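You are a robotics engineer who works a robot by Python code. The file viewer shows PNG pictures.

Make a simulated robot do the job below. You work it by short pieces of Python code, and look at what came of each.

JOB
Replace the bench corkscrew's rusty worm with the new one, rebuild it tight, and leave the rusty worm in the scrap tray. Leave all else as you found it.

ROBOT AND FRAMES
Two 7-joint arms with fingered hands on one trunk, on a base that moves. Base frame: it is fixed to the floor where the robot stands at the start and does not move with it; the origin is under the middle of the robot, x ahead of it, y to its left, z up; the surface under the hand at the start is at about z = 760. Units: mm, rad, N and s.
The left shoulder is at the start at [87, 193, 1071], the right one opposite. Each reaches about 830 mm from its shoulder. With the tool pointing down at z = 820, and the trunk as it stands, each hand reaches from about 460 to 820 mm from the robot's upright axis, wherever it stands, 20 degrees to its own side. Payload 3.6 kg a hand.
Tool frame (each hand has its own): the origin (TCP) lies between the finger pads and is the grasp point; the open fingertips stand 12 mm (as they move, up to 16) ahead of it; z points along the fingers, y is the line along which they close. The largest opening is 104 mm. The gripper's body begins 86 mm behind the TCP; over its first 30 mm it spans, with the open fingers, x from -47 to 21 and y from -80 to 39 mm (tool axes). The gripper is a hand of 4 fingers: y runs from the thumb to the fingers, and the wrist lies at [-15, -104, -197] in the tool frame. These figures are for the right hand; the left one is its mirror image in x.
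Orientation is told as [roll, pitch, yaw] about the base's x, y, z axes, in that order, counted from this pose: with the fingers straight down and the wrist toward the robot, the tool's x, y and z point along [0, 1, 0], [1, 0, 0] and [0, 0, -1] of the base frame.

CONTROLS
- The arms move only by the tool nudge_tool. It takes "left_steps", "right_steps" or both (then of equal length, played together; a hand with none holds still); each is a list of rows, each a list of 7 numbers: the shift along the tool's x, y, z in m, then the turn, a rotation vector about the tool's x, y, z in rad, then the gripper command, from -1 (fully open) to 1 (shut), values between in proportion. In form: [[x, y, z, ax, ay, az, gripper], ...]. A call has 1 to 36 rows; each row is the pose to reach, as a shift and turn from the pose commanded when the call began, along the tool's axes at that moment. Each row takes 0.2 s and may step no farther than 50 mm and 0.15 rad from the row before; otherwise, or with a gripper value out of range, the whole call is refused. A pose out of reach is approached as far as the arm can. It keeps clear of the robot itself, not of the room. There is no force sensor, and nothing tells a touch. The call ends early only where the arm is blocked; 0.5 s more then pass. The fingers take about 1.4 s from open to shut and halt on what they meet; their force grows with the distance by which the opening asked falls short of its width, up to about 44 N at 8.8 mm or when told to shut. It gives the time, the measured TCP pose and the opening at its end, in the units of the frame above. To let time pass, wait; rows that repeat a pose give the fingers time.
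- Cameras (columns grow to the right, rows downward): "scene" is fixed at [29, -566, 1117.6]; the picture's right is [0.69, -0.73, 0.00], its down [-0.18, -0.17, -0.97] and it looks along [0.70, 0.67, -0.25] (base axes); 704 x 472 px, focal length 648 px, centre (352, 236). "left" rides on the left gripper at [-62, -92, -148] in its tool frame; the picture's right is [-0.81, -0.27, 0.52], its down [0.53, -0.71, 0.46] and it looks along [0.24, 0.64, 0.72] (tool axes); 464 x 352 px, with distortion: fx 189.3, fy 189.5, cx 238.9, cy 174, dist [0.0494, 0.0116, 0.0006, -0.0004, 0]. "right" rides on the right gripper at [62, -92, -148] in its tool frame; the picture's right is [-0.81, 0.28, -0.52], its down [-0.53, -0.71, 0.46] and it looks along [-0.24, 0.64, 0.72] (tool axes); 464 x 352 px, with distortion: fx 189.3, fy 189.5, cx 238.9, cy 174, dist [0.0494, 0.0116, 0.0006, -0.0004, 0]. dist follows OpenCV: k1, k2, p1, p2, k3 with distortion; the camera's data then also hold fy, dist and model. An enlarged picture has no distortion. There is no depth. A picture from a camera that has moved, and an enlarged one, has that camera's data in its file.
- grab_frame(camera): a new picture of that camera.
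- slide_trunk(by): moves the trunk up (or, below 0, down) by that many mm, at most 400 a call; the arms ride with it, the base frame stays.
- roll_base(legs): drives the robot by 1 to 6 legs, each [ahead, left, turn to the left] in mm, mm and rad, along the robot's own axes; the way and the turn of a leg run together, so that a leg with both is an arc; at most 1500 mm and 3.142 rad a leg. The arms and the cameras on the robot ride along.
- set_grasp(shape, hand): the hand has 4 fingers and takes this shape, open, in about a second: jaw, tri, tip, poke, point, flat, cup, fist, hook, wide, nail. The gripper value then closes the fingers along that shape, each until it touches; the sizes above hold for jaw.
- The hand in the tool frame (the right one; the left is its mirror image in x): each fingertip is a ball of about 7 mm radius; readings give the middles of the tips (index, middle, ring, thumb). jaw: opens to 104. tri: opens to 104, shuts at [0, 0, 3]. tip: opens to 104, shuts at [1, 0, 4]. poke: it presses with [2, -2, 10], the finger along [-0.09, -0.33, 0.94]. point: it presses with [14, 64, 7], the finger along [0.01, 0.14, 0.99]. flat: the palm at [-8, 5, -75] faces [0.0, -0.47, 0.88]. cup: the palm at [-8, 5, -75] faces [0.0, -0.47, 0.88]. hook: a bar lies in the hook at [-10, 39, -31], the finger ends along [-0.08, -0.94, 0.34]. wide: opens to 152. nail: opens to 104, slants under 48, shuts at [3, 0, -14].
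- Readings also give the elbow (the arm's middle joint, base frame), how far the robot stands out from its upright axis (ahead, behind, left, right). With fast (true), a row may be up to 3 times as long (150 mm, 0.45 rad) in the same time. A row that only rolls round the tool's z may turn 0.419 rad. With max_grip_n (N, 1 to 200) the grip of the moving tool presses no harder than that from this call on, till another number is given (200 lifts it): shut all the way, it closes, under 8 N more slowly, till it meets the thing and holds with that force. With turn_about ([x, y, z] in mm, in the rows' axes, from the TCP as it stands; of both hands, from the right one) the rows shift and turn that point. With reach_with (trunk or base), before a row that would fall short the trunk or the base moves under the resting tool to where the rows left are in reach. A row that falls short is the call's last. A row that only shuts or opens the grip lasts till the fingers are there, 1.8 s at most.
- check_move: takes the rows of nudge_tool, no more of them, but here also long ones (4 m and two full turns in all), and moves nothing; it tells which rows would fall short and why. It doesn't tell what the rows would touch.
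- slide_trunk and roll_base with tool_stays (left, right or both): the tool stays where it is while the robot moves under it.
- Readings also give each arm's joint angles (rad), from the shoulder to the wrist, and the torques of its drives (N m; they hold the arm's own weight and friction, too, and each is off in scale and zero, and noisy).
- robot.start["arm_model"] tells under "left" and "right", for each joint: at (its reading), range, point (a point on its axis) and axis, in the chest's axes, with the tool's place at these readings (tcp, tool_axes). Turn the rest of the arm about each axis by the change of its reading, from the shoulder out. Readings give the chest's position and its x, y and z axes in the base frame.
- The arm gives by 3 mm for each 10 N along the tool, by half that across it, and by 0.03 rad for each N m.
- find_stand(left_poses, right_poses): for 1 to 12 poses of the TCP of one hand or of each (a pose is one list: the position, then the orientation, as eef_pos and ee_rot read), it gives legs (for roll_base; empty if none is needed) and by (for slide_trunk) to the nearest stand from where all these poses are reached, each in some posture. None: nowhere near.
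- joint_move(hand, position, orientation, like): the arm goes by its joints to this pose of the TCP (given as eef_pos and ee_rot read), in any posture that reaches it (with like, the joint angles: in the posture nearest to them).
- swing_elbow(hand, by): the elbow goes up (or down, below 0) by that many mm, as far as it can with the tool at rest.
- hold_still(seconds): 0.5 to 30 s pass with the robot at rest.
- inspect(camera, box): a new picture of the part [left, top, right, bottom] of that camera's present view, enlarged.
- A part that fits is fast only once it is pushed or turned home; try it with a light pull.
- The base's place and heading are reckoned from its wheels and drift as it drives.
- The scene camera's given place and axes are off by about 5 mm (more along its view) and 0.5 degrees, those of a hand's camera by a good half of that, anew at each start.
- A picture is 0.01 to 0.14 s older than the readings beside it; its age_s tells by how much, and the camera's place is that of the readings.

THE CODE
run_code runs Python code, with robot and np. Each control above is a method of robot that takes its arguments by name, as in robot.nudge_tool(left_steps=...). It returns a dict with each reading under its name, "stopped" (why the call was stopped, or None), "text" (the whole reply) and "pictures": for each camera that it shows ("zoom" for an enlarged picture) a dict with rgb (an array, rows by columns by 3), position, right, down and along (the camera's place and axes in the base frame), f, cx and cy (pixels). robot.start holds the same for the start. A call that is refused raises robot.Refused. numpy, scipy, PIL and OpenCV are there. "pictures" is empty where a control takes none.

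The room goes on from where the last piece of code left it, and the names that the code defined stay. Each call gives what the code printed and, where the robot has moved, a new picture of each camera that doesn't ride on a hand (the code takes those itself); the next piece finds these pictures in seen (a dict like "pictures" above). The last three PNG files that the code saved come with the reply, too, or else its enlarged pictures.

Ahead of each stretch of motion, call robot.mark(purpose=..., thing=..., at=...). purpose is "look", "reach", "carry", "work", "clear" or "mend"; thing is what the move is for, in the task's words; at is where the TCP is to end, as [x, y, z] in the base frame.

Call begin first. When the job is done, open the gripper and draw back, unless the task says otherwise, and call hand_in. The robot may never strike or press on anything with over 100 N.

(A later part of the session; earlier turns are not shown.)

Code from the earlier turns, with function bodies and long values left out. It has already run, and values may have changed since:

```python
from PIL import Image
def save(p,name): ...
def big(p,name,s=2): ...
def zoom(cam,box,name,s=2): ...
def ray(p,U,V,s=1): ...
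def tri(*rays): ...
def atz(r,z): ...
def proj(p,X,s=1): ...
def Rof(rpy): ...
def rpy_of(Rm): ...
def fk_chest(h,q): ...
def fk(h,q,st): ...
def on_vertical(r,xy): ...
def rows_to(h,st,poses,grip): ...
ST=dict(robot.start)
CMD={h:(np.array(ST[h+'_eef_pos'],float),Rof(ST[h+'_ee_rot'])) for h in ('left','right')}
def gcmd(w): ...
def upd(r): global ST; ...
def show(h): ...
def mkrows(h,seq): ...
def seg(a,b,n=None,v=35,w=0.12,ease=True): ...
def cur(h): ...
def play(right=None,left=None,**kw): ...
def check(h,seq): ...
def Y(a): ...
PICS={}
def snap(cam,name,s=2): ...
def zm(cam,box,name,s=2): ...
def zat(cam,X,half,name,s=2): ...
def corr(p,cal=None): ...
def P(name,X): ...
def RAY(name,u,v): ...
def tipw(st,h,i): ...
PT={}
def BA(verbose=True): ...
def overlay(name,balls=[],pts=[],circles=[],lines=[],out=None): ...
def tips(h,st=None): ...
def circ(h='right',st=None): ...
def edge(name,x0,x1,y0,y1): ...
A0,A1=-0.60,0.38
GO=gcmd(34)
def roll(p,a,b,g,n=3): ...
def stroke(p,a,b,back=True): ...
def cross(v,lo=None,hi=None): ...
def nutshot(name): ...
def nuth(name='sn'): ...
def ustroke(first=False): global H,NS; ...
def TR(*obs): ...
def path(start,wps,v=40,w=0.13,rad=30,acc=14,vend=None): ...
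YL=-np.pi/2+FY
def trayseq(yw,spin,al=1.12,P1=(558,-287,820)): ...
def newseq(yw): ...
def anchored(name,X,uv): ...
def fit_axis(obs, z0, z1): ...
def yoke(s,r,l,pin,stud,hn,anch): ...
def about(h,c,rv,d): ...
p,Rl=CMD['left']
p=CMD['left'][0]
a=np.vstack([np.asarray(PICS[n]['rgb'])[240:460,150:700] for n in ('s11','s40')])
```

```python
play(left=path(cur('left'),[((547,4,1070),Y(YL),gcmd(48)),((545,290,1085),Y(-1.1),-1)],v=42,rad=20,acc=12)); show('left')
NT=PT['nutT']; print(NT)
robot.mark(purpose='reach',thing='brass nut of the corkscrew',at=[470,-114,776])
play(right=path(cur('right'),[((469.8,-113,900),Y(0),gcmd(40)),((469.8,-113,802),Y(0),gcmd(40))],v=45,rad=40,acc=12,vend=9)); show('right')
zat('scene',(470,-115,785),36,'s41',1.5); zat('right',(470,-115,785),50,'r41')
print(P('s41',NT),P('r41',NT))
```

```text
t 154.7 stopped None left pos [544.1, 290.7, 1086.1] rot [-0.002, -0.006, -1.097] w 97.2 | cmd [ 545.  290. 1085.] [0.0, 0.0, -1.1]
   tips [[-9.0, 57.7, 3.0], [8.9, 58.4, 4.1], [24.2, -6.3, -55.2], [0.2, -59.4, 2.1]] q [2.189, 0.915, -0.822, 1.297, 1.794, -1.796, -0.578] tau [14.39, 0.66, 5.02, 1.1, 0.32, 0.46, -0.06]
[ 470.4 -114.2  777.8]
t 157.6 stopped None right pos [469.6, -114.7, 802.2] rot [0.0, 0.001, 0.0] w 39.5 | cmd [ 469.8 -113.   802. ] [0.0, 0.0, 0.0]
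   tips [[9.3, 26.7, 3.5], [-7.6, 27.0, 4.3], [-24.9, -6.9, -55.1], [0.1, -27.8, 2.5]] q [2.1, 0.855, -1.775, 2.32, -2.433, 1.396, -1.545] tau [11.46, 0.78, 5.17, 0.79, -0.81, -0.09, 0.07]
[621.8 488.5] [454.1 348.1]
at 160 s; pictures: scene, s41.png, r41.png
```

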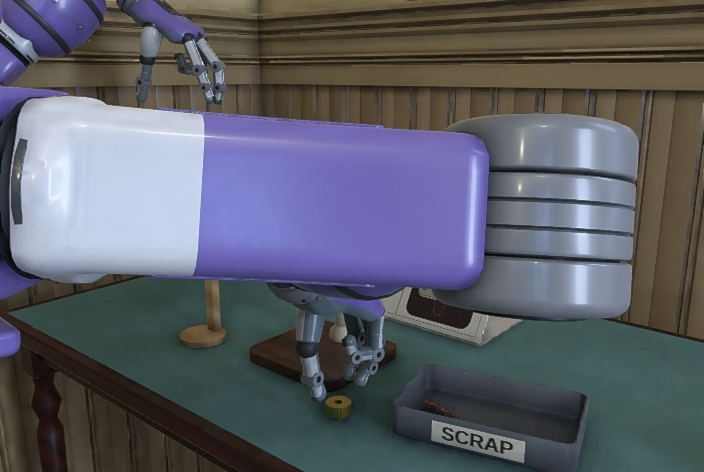

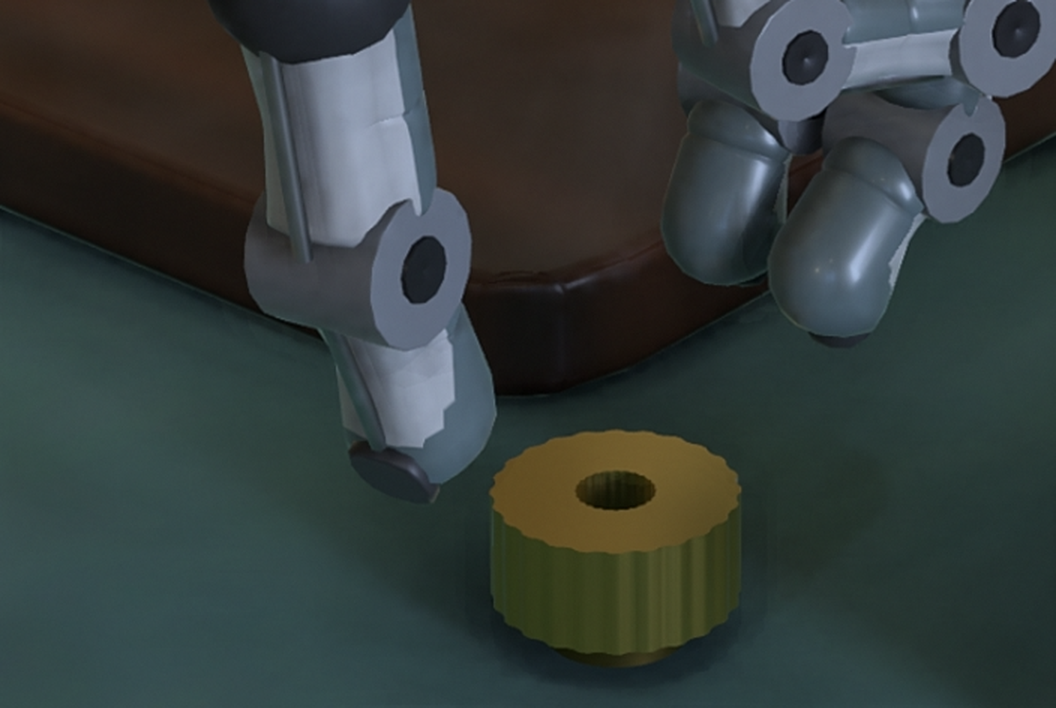

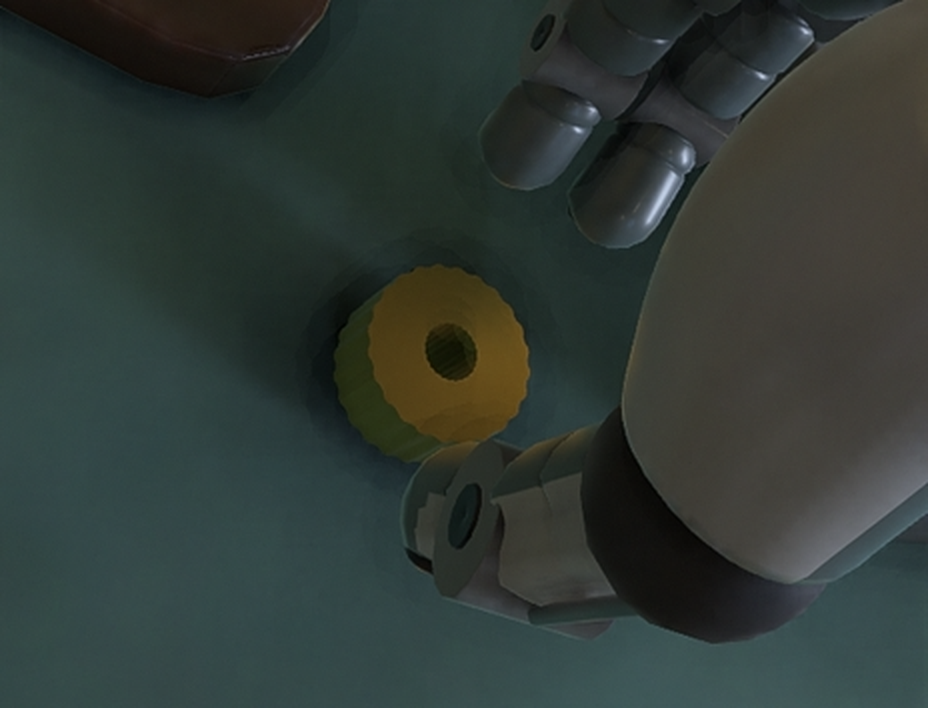

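```python
NT=TR(('s41',615,490),('r41',451,352)); print(NT); NT=NT[0]
pn=np.array([469.9,-112.6,775.6])
play(right=path(cur('right'),[(pn,Y(0),gcmd(35))],v=14,acc=7)+[(pn,Y(0),1.0)],max_grip_n=12); show('right'); print(circ())
zat('scene',(470,-115,785),36,'s42',1.5); zat('right',(470,-115,777),40,'r42')
```

```text
(array([ 469.6, -113.9,  777.8]), [0.0, 0.0])
t 164.4 stopped None right pos [470.9, -114.2, 775.2] rot [0.0, 0.001, 0.0] w 20.6 | cmd [ 469.9 -112.6  775.6] [0.0, 0.0, 0.0]
   tips [[9.5, 15.7, 3.8], [-9.0, 15.9, 4.1], [-26.0, -6.7, -58.1], [0.4, -19.7, 2.9]] q [2.039, 0.84, -1.805, 2.281, -2.513, 1.367, -1.527] tau [12.02, 0.5, 5.51, 1.25, -0.86, -0.1, 0.14]
(array([ 0.1, -0.7,  3.6]), 19.0, array([ 470.2, -114.1,  771.6]))
at 167 s; pictures: scene, s42.png, r42.png
```

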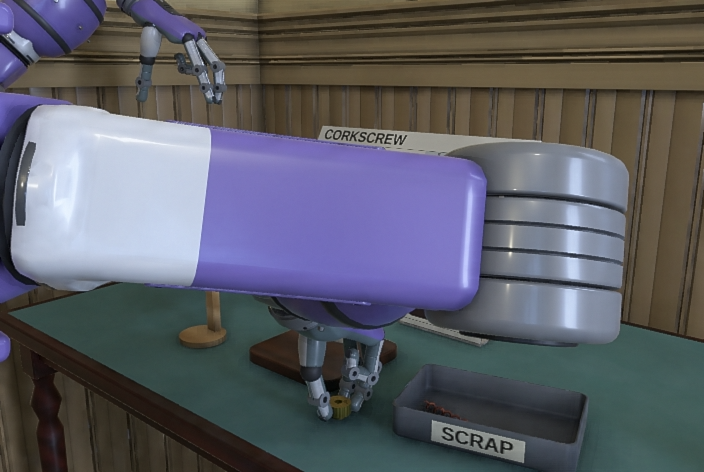

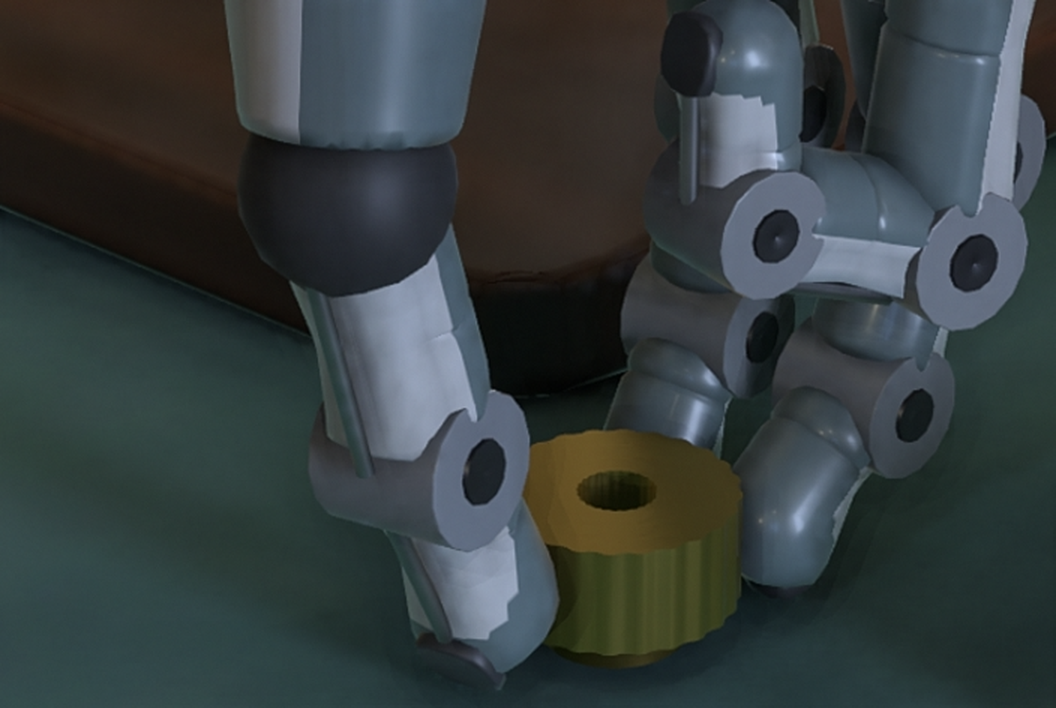

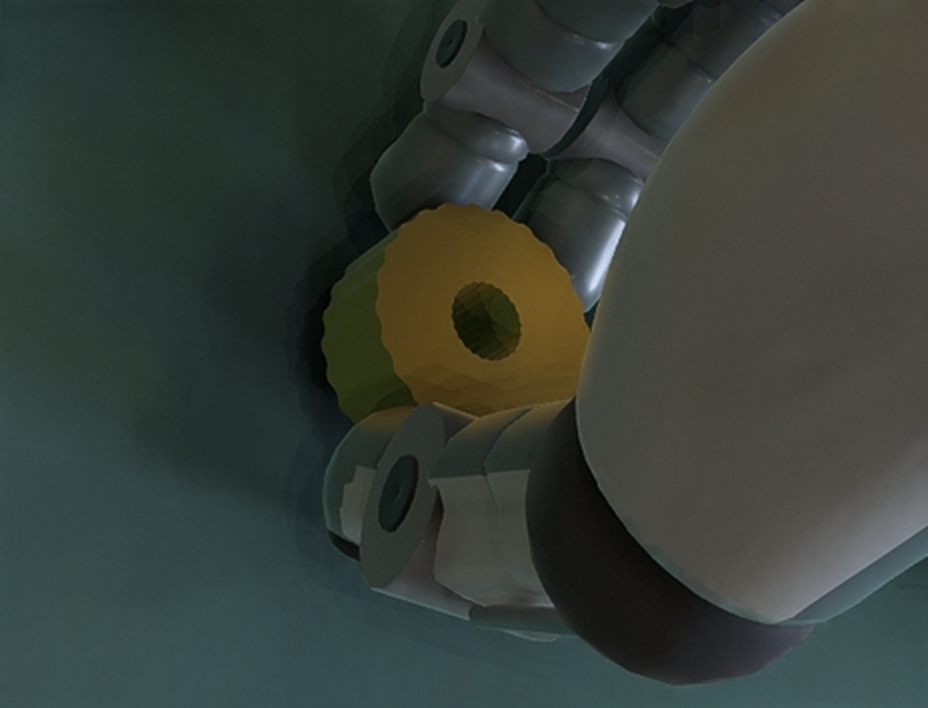

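```python
robot.mark(purpose='carry',thing='brass nut of the corkscrew',at=[552,-41,998])
YN=0.36
sq=path(cur('right'),[((470,-113,930),Y(0),1),((495,-100,1040),Y(0.2),1),((552.4,-40,1040),Y(YN),1),((552.4,-40,1019),Y(YN),1)],v=40,rad=25,acc=10,vend=6)
for s in sq: print(s[0],end=' ')
play(right=sq); show('right')
zat('scene',(551,-30,1005),36,'s43',1.5); zat('right',(551,-41,1010),40,'r43'); zat('left',(551,-41,1010),30,'l43')
```

```text
[ 469.9 -112.6  781.2] [ 469.9 -112.7  796.3] [ 469.9 -112.7  820.8] [ 470.  -112.8  854.7] [ 470.  -112.9  892.3] [ 471.4 -112.3  929.8] [ 478.3 -108.7  966.4] [ 486.6 -104.4 1002.9] [ 497.5  -96.6 1033.4] [ 516.2  -77.9 1040. ] [ 534.1  -59.1 1040. ] [ 548.   -44.6 1039.7] [ 552.4  -40.  1031.4] [ 552.4  -40.  1022.4] [ 552.4  -40.  1019. ] t 170.9 stopped None right pos [552.9, -41.2, 1019.7] rot [0.0, -0.004, 0.358] w 20.1 | cmd [ 552.4  -40.  1019. ] [0.0, 0.0, 0.36]
   tips [[9.5, 15.7, 3.8], [-9.0, 15.9, 4.1], [-26.0, -3.6, -66.6], [0.4, -19.7, 2.9]] q [2.457, 0.618, -1.459, 1.829, -1.772, 1.36, -2.243] tau [14.84, 0.24, 6.89, -1.4, -0.65, -0.58, 0.13]
at 175 s; pictures: scene, s43.png, r43.png, l43.png
```

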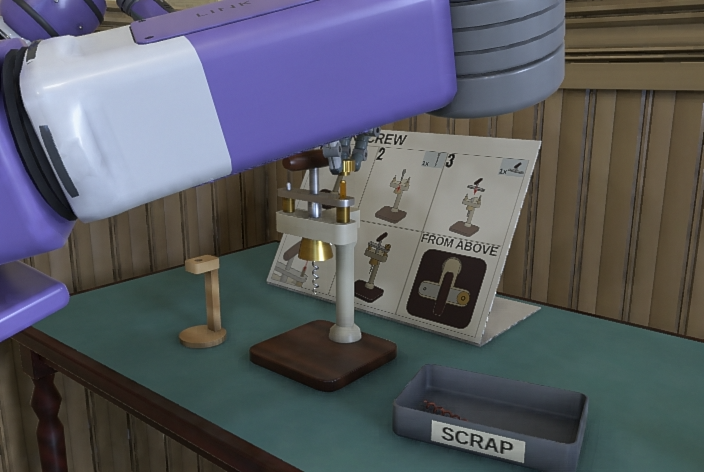

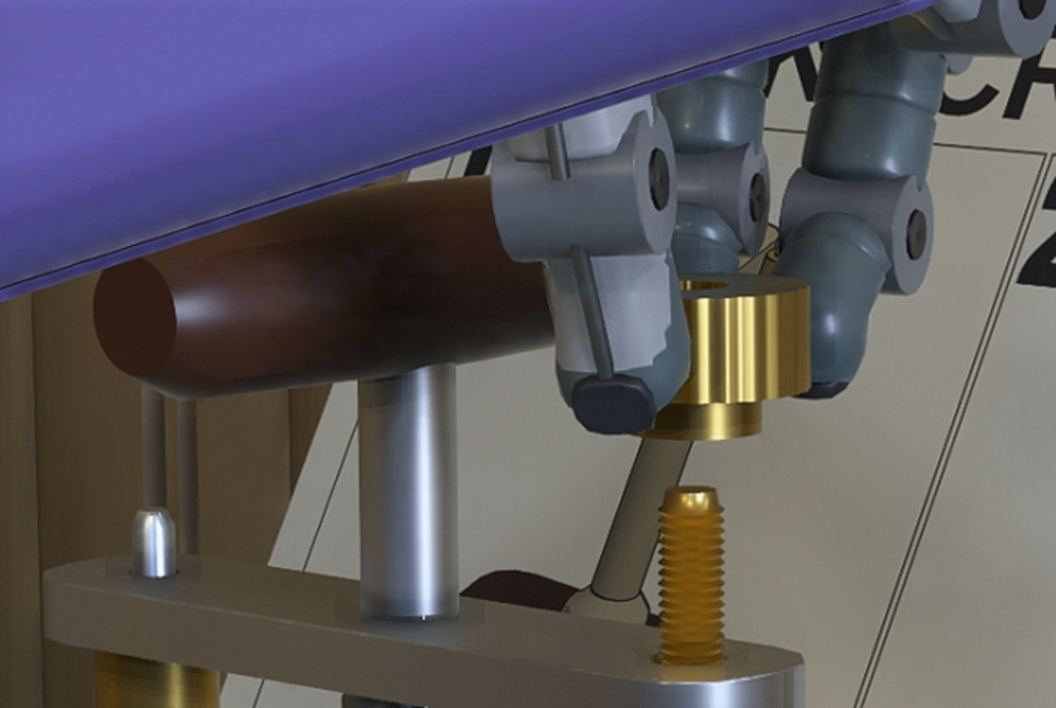

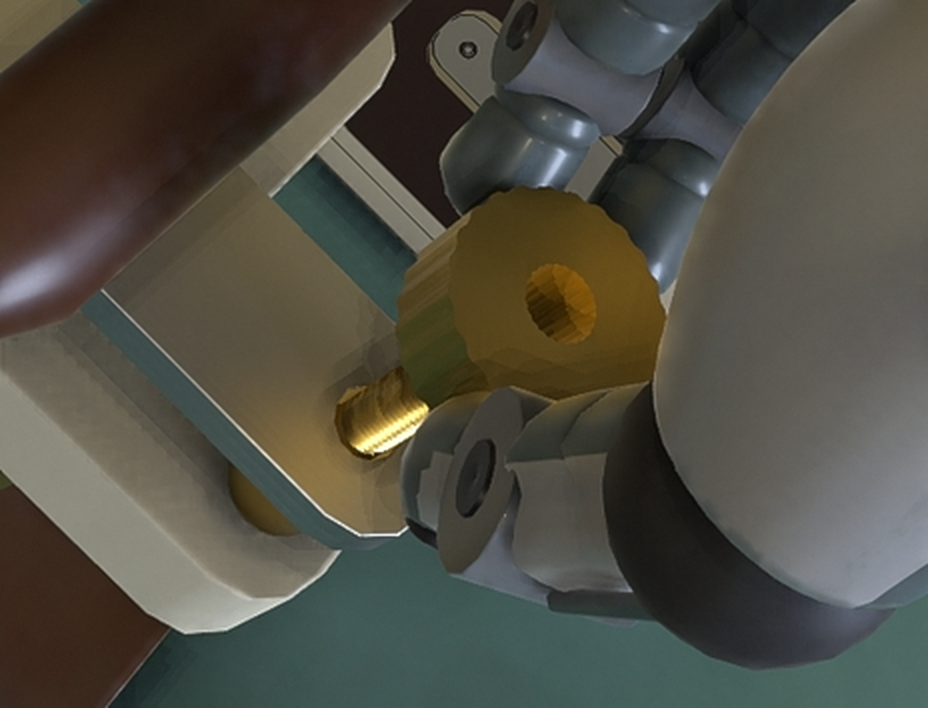

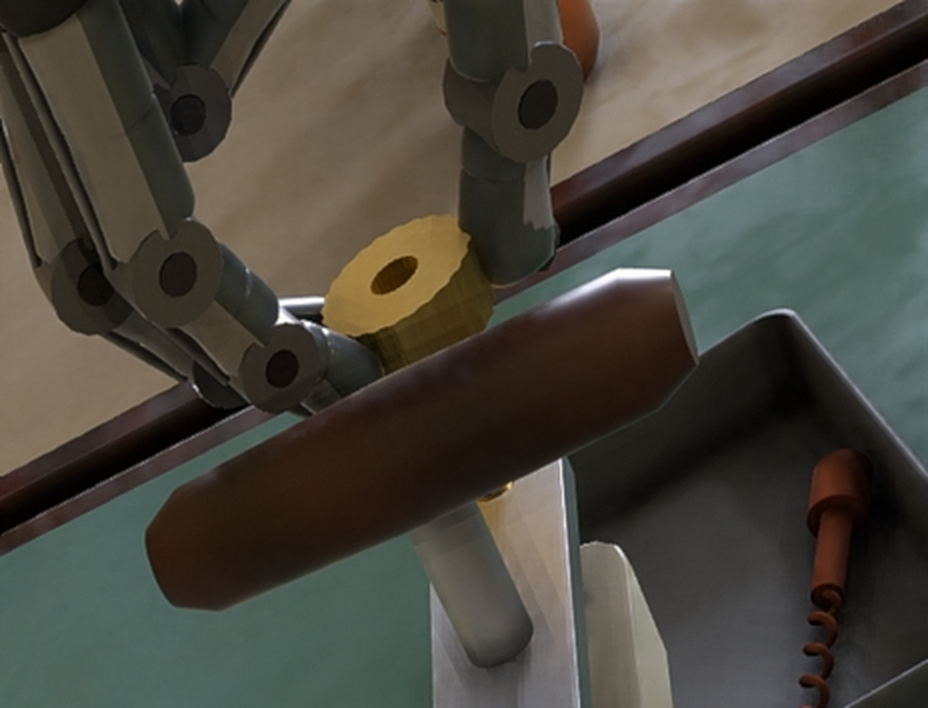

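```python
SBs=np.array([*PT['stud'][:2],979.3])
print(P('r43',SBs),P('s43',PT['stud']),P('l43',SBs))
a=anchored('r43',SBs,(367,422)); b=anchored('s43',PT['stud'],(691,490))
print(tri(b(694,285),a(561,303)),TR(('s43',694,285),('r43',561,303)),TR(('s43',694,285),('l43',394,275)),PT['stud'])
X=tri(b(694,285),a(561,303))[0]
overlay('r43',lines=[(SBs,SBs+[0,0,45])],circles=[(SBs,4),(X,13.5),(X-[0,0,12],13.5)])
```

```text
[369.9 408.8] [689.5 490.5] [495.9 490.3]
(array([ 552.1,  -41.7, 1023.3]), [0.3, 0.3]) (array([ 551. ,  -42.6, 1023.3]), [0.0, 0.0]) (array([ 552.3,  -41.9, 1023.8]), [0.7, 0.7]) [551.6 -41.2 999. ]
at 175 s; pictures: r43_o.png
```

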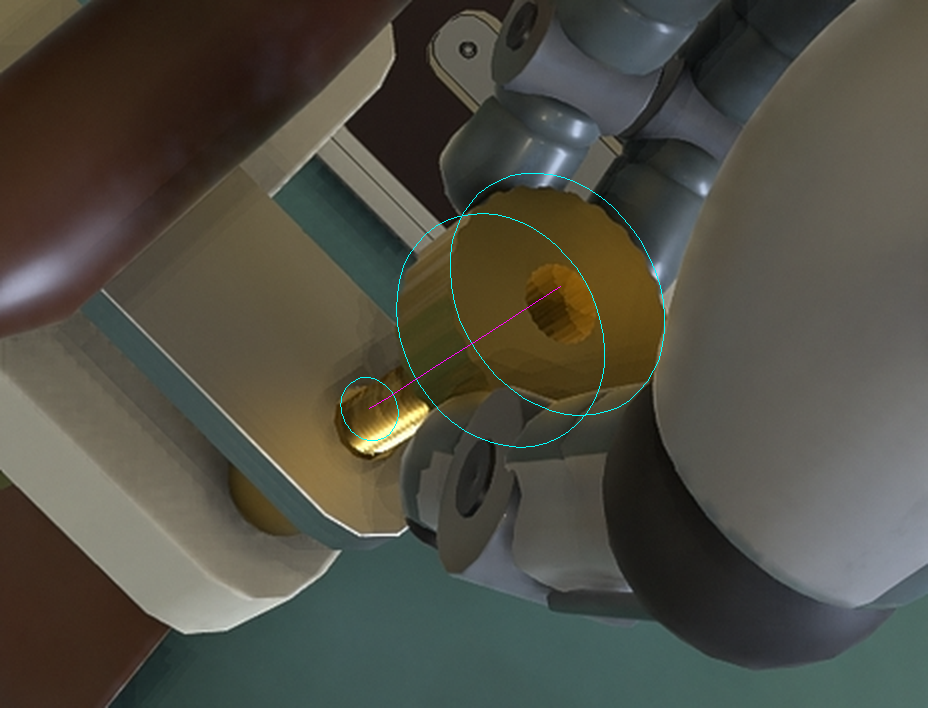

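```python
p=CMD['right'][0]+[-0.4,0.4,0]
play(right=[(p-[0,0,z],Y(YN),1) for z in (3,6,8.5,11,13)]); show('right')
zat('scene',(551,-30,995),36,'s44',1.5); zat('right',(551,-41,1005),40,'r44')
```

```text
t 177.8 stopped None right pos [550.8, -40.5, 1005.0] rot [0.001, -0.004, 0.358] w 19.1 | cmd [ 552.   -39.6 1006. ] [0.0, 0.0, 0.36]
   tips [[9.5, 15.7, 3.8], [-9.0, 15.9, 4.1], [-26.0, -3.6, -66.6], [-0.2, -18.1, 3.3]] q [2.433, 0.628, -1.471, 1.855, -1.799, 1.344, -2.224] tau [14.62, -0.92, 6.5, -1.44, -0.7, -0.63, 0.1]
at 180 s; pictures: scene, s44.png, r44.png
```

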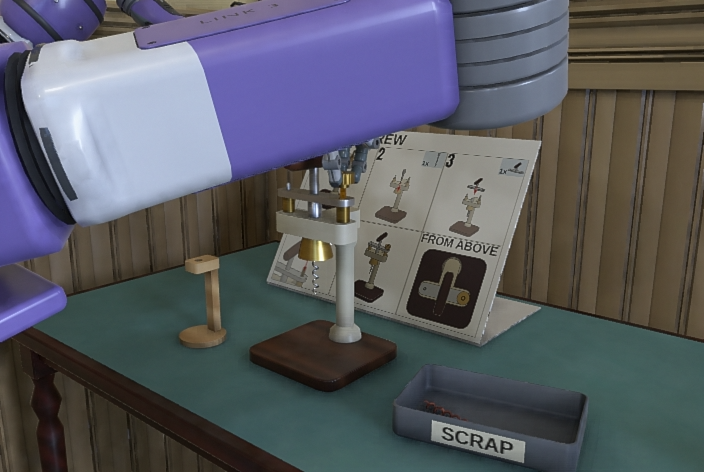

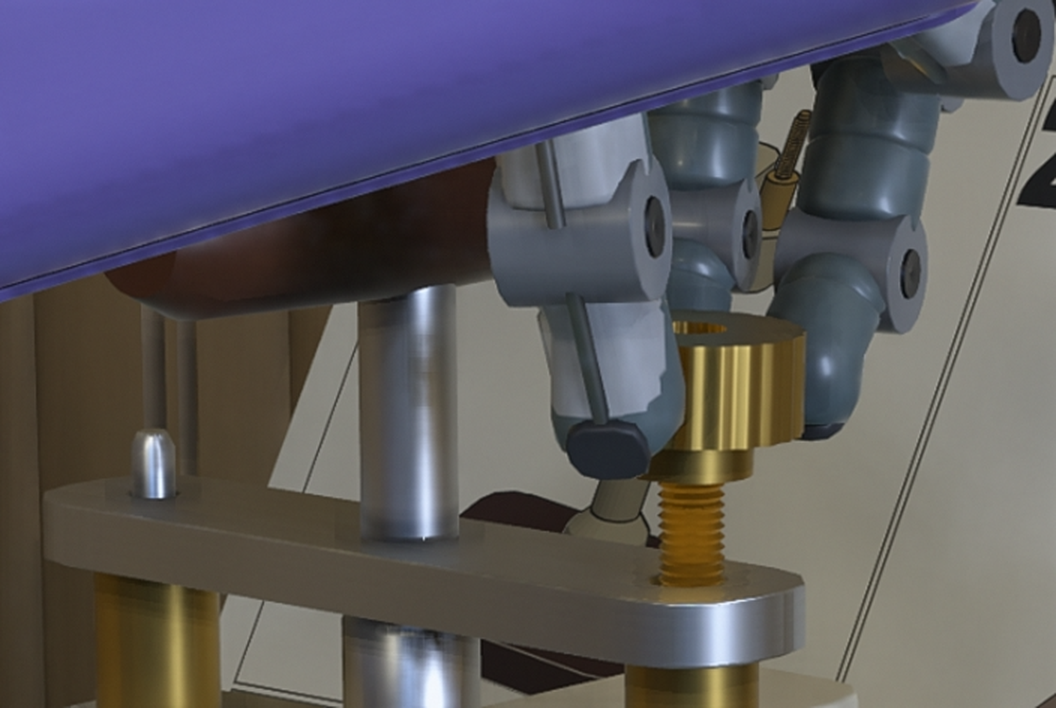

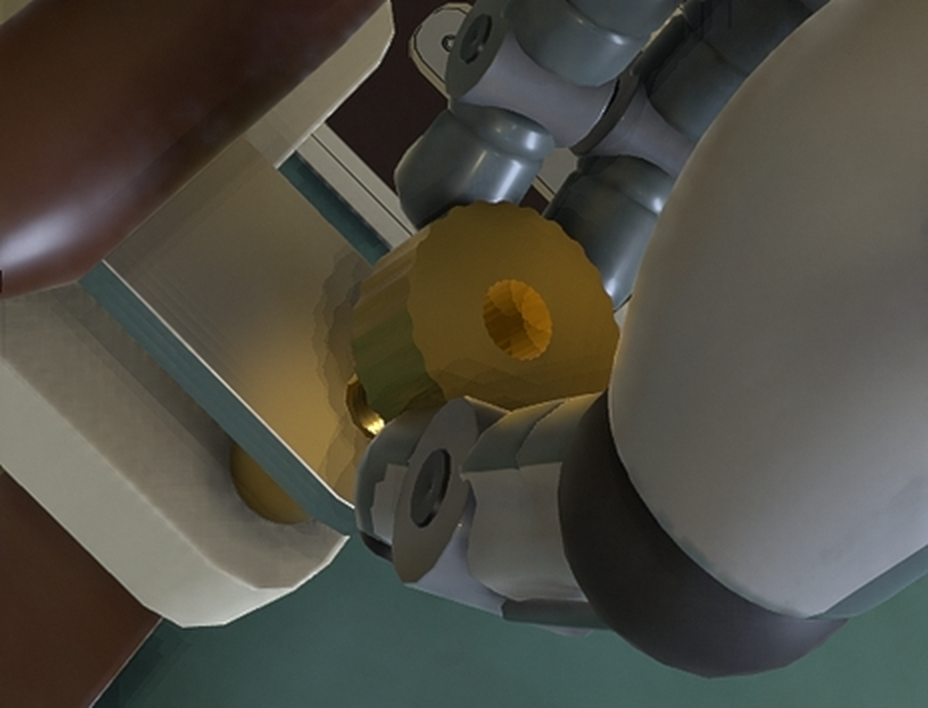

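```python
print(nuth())
p=CMD['right'][0]+[0.2,-0.4,0]
play(right=[(p-[0,0,z],Y(YN),1) for z in (3,6,8.5,10)]); show('right')
print(nuth('s45')); zat('right',(551,-41,1000),40,'r45')
```

```text
12.73
t 184.9 stopped None right pos [552.0, -42.4, 995.1] rot [0.0, -0.006, 0.358] w 21.1 | cmd [552.2 -40.  996. ] [0.0, 0.0, 0.36]
   tips [[8.0, 15.8, 3.8], [-9.0, 15.9, 4.1], [-26.0, -3.6, -66.6], [1.6, -18.5, 1.8]] q [2.416, 0.634, -1.48, 1.868, -1.82, 1.332, -2.215] tau [14.98, 0.11, 6.92, -1.39, -0.75, -0.57, 0.15]
3.79
at 188 s; pictures: scene, sn.png, s45.png, r45.png
```

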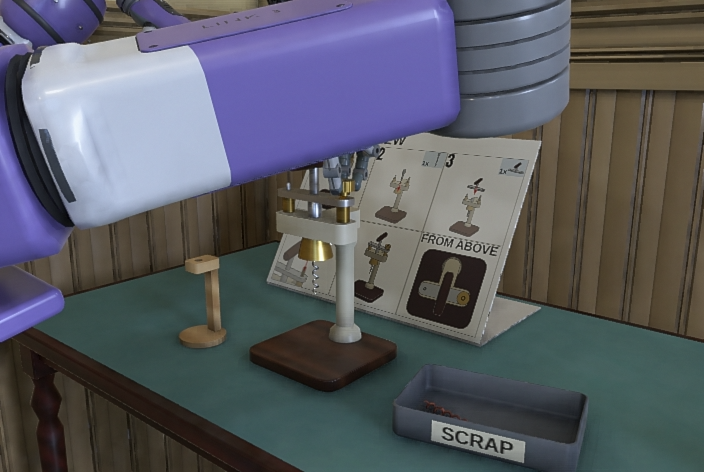

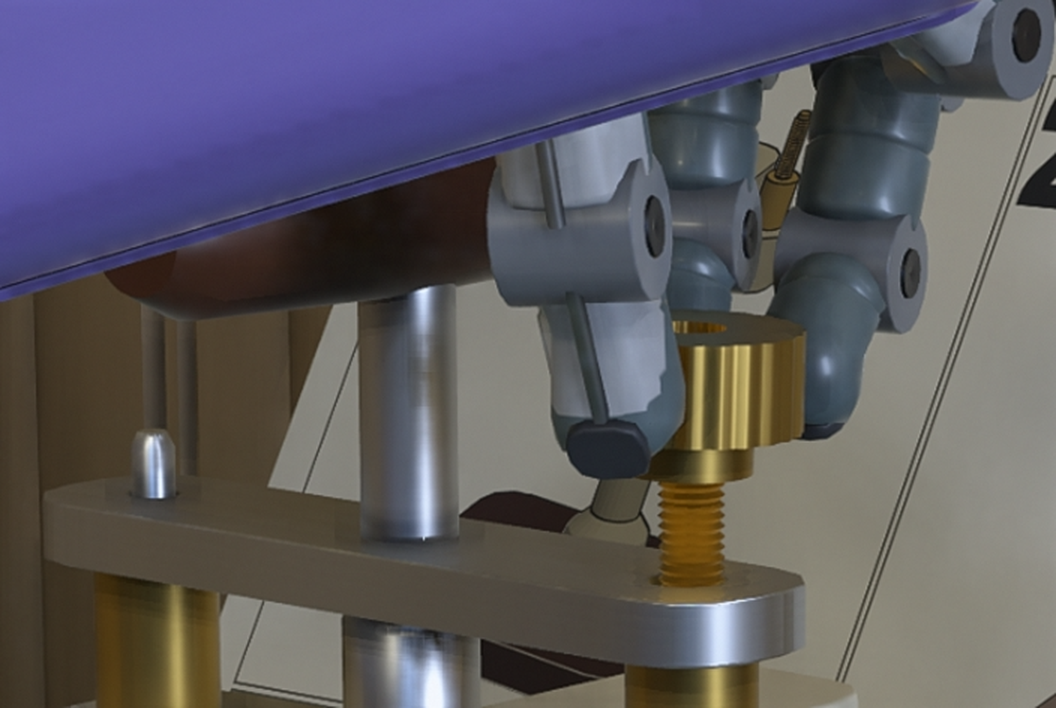

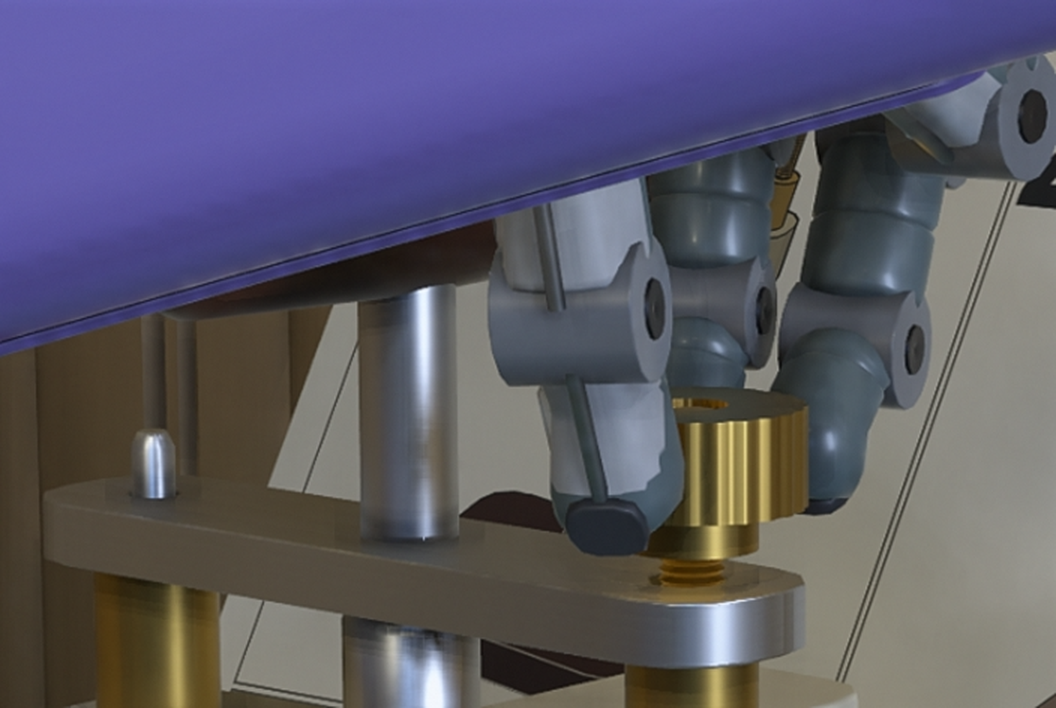

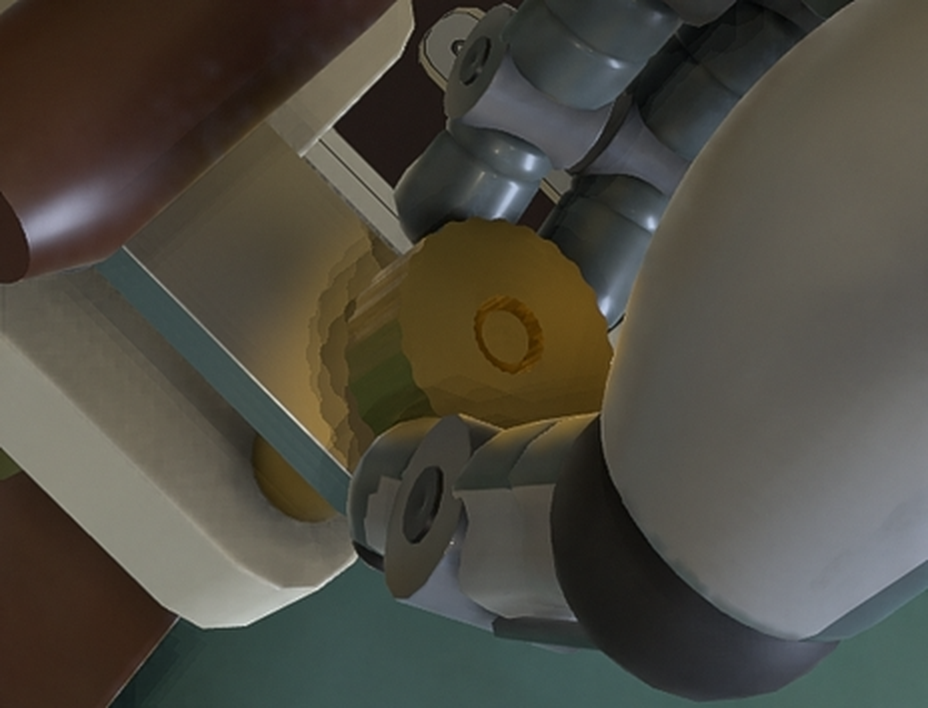

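```python
robot.mark(purpose='work',thing='brass nut of the corkscrew',at=[552,-41,995])
NX2,NY2=552.0,-40.3
H=3.75; NS=0
def tstroke(gripped=False,dz=0.8,n=3,back=True,force=None):
    global NS
    p,Rm=CMD['right']; a=rpy_of(Rm)[2]; s=[]
    if not gripped: s+=[(p,Rm,1.0)]
    p1=np.array([NX2,NY2,p[2]-dz])
    s+=[(p+(p1-p)*i/n,Y(a+(A0-a)*i/n),1.0) for i in range(1,n+1)]
    if back:
        p2=np.array([NX2,NY2,994.7+max(H-0.2,0)])
        s+=[(p1,Y(A0),GO)]+[(p1+(p2-p1)*i/3,Y(A0+(A1-A0)*i/3),GO) for i in (1,2,3)]
    play(right=s,**({'max_grip_n':force} if force else {})); NS+=1
    h=nuth(); print(NS,'h',h,ST['right_eef_pos'],ST['right_ee_rot'],ST['right_width'],ST['time'])
    return h
H=tstroke(True,n=5,force=15)
H=tstroke(); H=tstroke()
```

```text
1 h 3.68 [553.1, -40.8, 1000.0] [-0.008, -0.005, 0.379] 34.4 191.1
2 h 3.52 [552.4, -40.9, 998.7] [-0.006, -0.003, 0.381] 34.9 196.3
3 h 3.36 [552.0, -41.1, 998.3] [-0.006, 0.0, 0.379] 33.9 201.4
at 203 s; pictures: scene, sn.png
```

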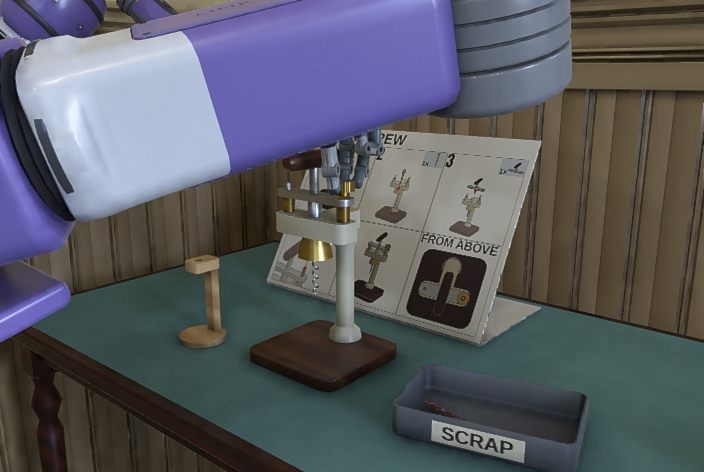

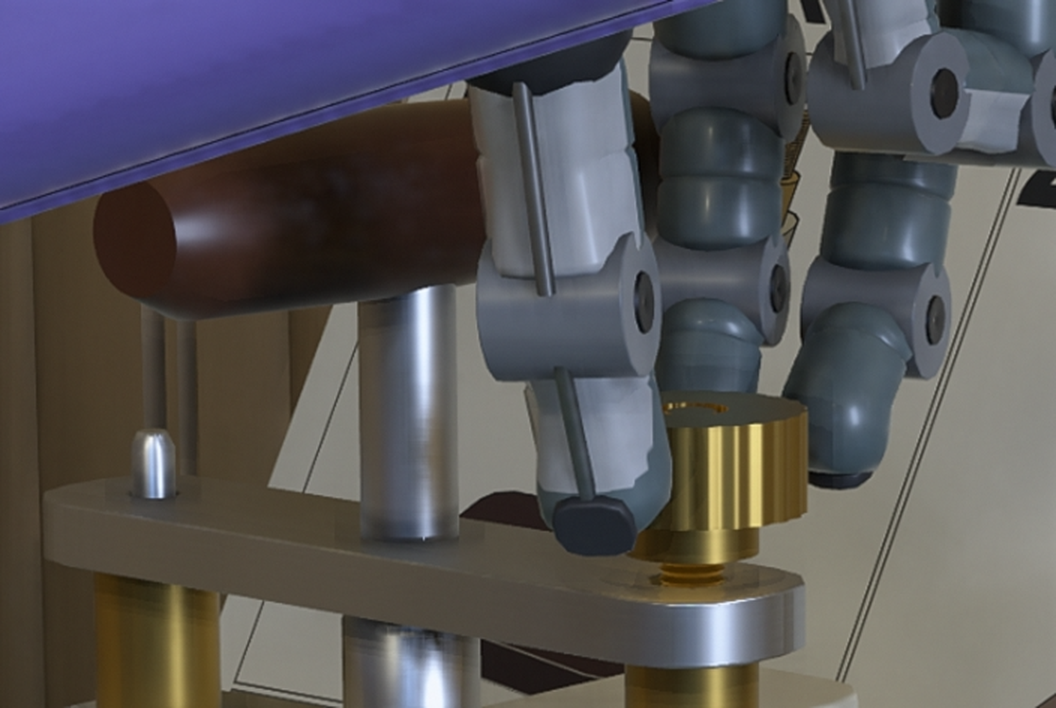

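```python
for k in range(20):
    h=tstroke(dz=0.4); d=H-h; H=h
    if h<0.5 or d<0.03 or ST['stopped']: break
```

```text
4 h 3.2 [552.2, -40.5, 999.1] [-0.004, 0.0, 0.38] 34.3 207.9
5 h 2.97 [552.5, -41.2, 998.0] [-0.002, -0.004, 0.38] 34.4 213.6
6 h 2.87 [551.4, -40.3, 997.4] [0.001, -0.002, 0.384] 34.2 218.7
7 h 2.7 [551.9, -41.1, 998.8] [0.003, -0.004, 0.384] 35.2 223.8
8 h 2.44 [552.3, -41.1, 998.4] [0.001, -0.004, 0.382] 33.6 229.3
9 h 2.35 [551.1, -41.0, 997.0] [-0.001, -0.001, 0.378] 34.4 234.4
10 h 2.08 [551.2, -41.9, 996.0] [0.001, -0.003, 0.376] 34.5 240.1
11 h 1.99 [552.6, -41.1, 997.0] [-0.007, -0.001, 0.38] 31.6 245.8
12 h 1.71 [551.4, -42.2, 997.3] [-0.005, -0.001, 0.38] 33.0 251.2
13 h 1.56 [549.9, -41.1, 995.8] [-0.008, -0.005, 0.381] 33.3 256.7
14 h 1.4 [552.2, -40.7, 996.0] [-0.003, -0.002, 0.384] 33.0 262.0
15 h 1.25 [552.1, -41.7, 995.9] [-0.007, -0.003, 0.381] 34.0 267.1
16 h 1.03 [551.6, -41.4, 996.6] [0.0, -0.001, 0.378] 35.3 272.3
17 h 0.85 [552.0, -41.7, 996.1] [-0.005, -0.005, 0.381] 33.7 277.7
18 h 0.69 [551.8, -40.9, 996.6] [-0.007, -0.008, 0.381] 32.9 283.4
19 h 0.47 [551.9, -42.2, 996.2] [-0.002, -0.004, 0.385] 33.8 288.9
at 290 s; pictures: scene, sn.png
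```

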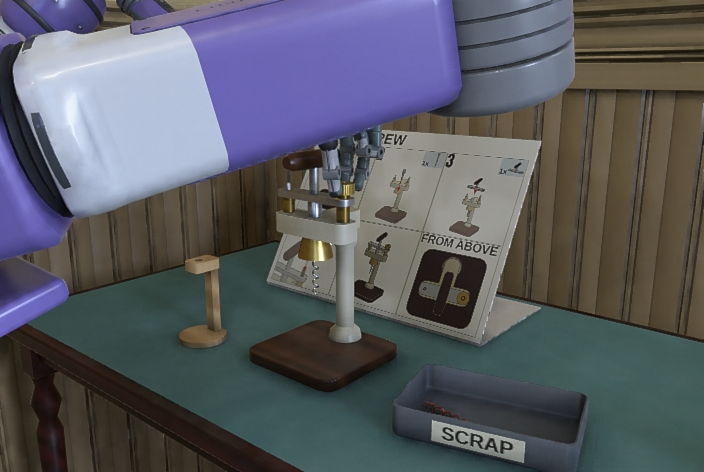

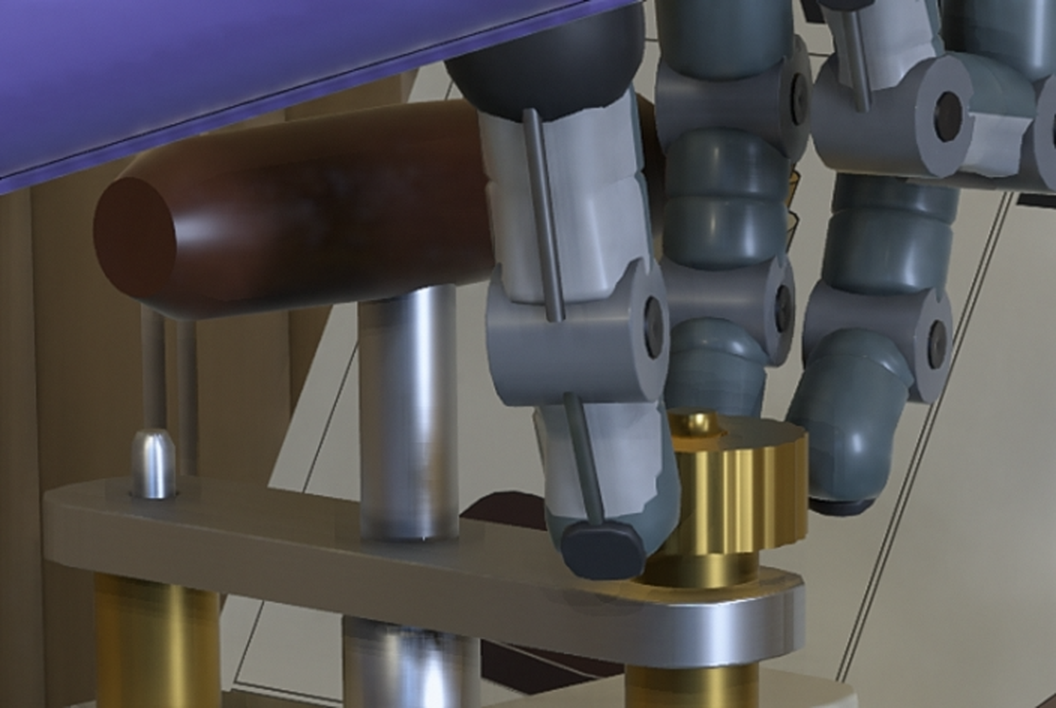

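```python
H=tstroke(dz=0.3); PICS['k0']=PICS['sn']
p=CMD['right'][0]
play(right=[(p,Y(A1),1.0)]+[(p,Y(A1-0.5*i/3),1.0) for i in (1,2,3)],max_grip_n=28); show('right'); print(circ())
zat('scene',(551,-30,995),36,'s46',1.5); zm('scene',[230,140,410,400],'ref1',1.5)
```

```text
20 h 0.34 [553.2, -40.0, 994.8] [-0.006, 0.001, 0.383] 34.5 295.7
t 299.4 stopped None right pos [552.8, -40.7, 995.8] rot [0.001, -0.008, -0.124] w 16.7 | cmd [552.  -40.3 995. ] [0.0, 0.0, -0.12]
   tips [[9.6, 14.3, 4.3], [-8.8, 15.7, 3.5], [-24.5, -5.7, -65.1], [1.4, -18.7, 2.8]] q [2.522, 0.501, -1.611, 1.854, -1.885, 1.545, -1.67] tau [16.28, 0.79, 5.61, -3.42, -1.58, 0.53, 0.06]
(array([-0.8, -0.6,  3.5]), 18.2, array([552.1, -41.4, 992.3]))
at 302 s; pictures: scene, sn.png, s46.png, ref1.png
```

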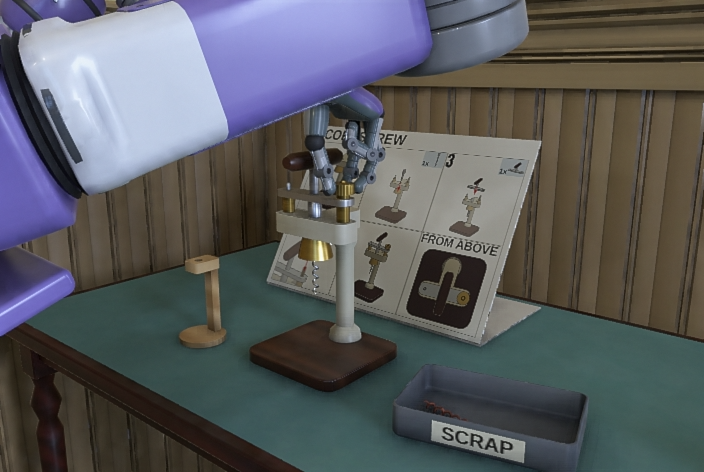

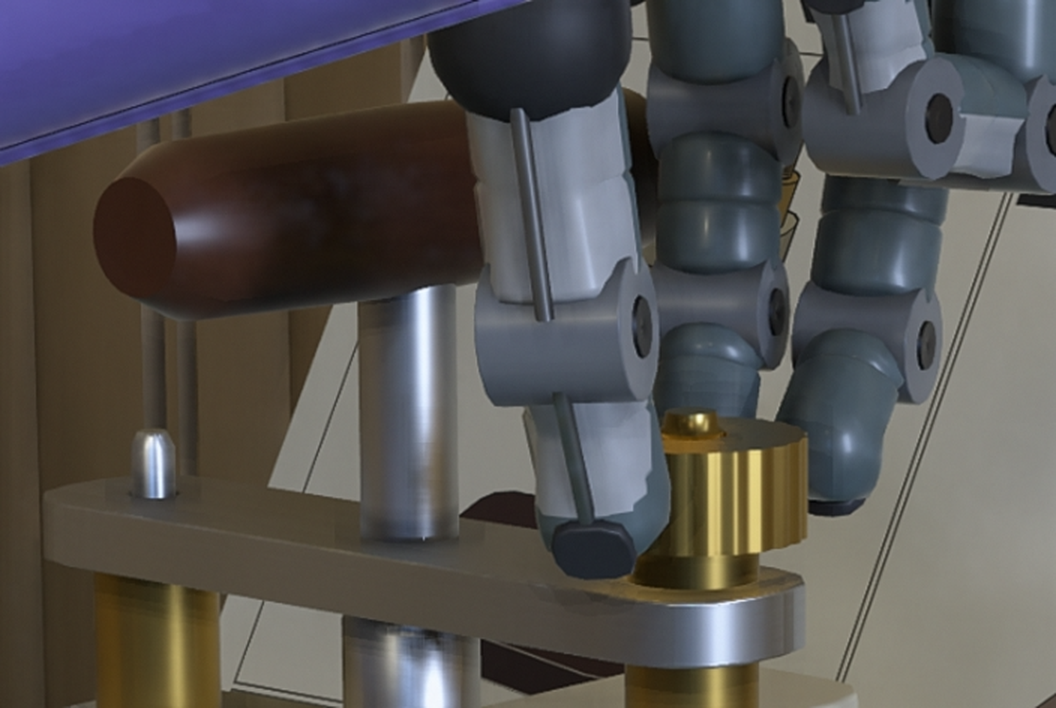

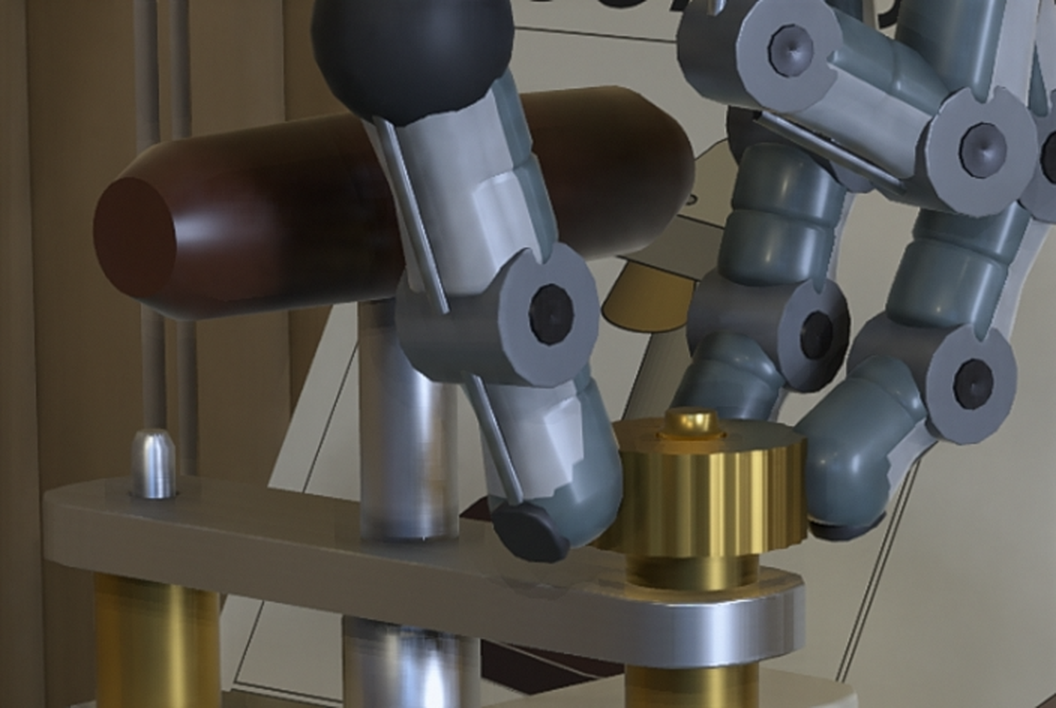

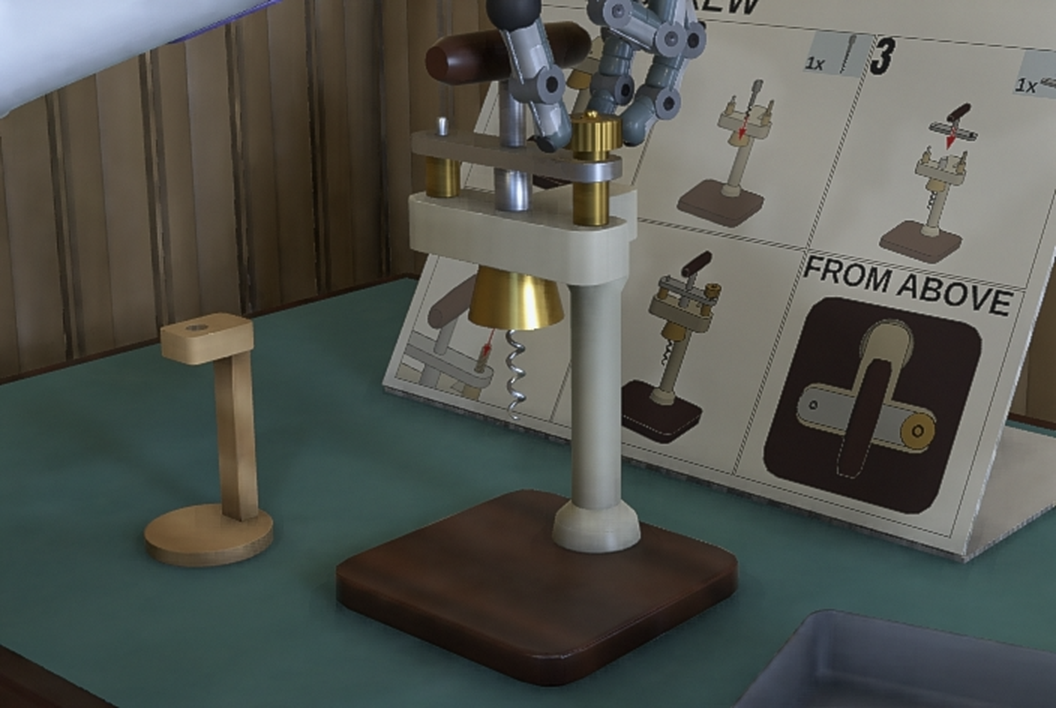

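```python
play(right=[(p,Y(-0.12+(-0.48)*i/3),1.0) for i in (1,2,3)]); show('right'); print(circ())
print(nuth('s47'))
def cmpn(*ns):
    a=np.hstack([np.asarray(PICS[n]['rgb'])[255:425,370:555] for n in ns]); Image.fromarray(a.astype(np.uint8)).resize((int(185*3*len(ns)),510),Image.LANCZOS).save('cmp.png')
cmpn('s3a','s46','s47')
```

```text
t 304.7 stopped None right pos [554.4, -38.2, 993.7] rot [0.005, -0.004, -0.597] w 15.5 | cmd [552.  -40.3 995. ] [0.0, 0.0, -0.6]
   tips [[6.6, 14.1, 3.9], [-8.8, 15.7, 3.5], [-25.3, -3.9, -65.5], [-0.7, -16.6, 2.7]] q [2.56, 0.34, -1.663, 1.714, -1.813, 1.785, -1.251] tau [15.84, 2.88, 4.68, -1.66, -0.15, 2.01, -0.19]
(array([-2.6,  0.1,  3.4]), 16.8, array([553. , -40.4, 990.3]))
0.17
at 306 s; pictures: scene, s47.png, cmp.png
```

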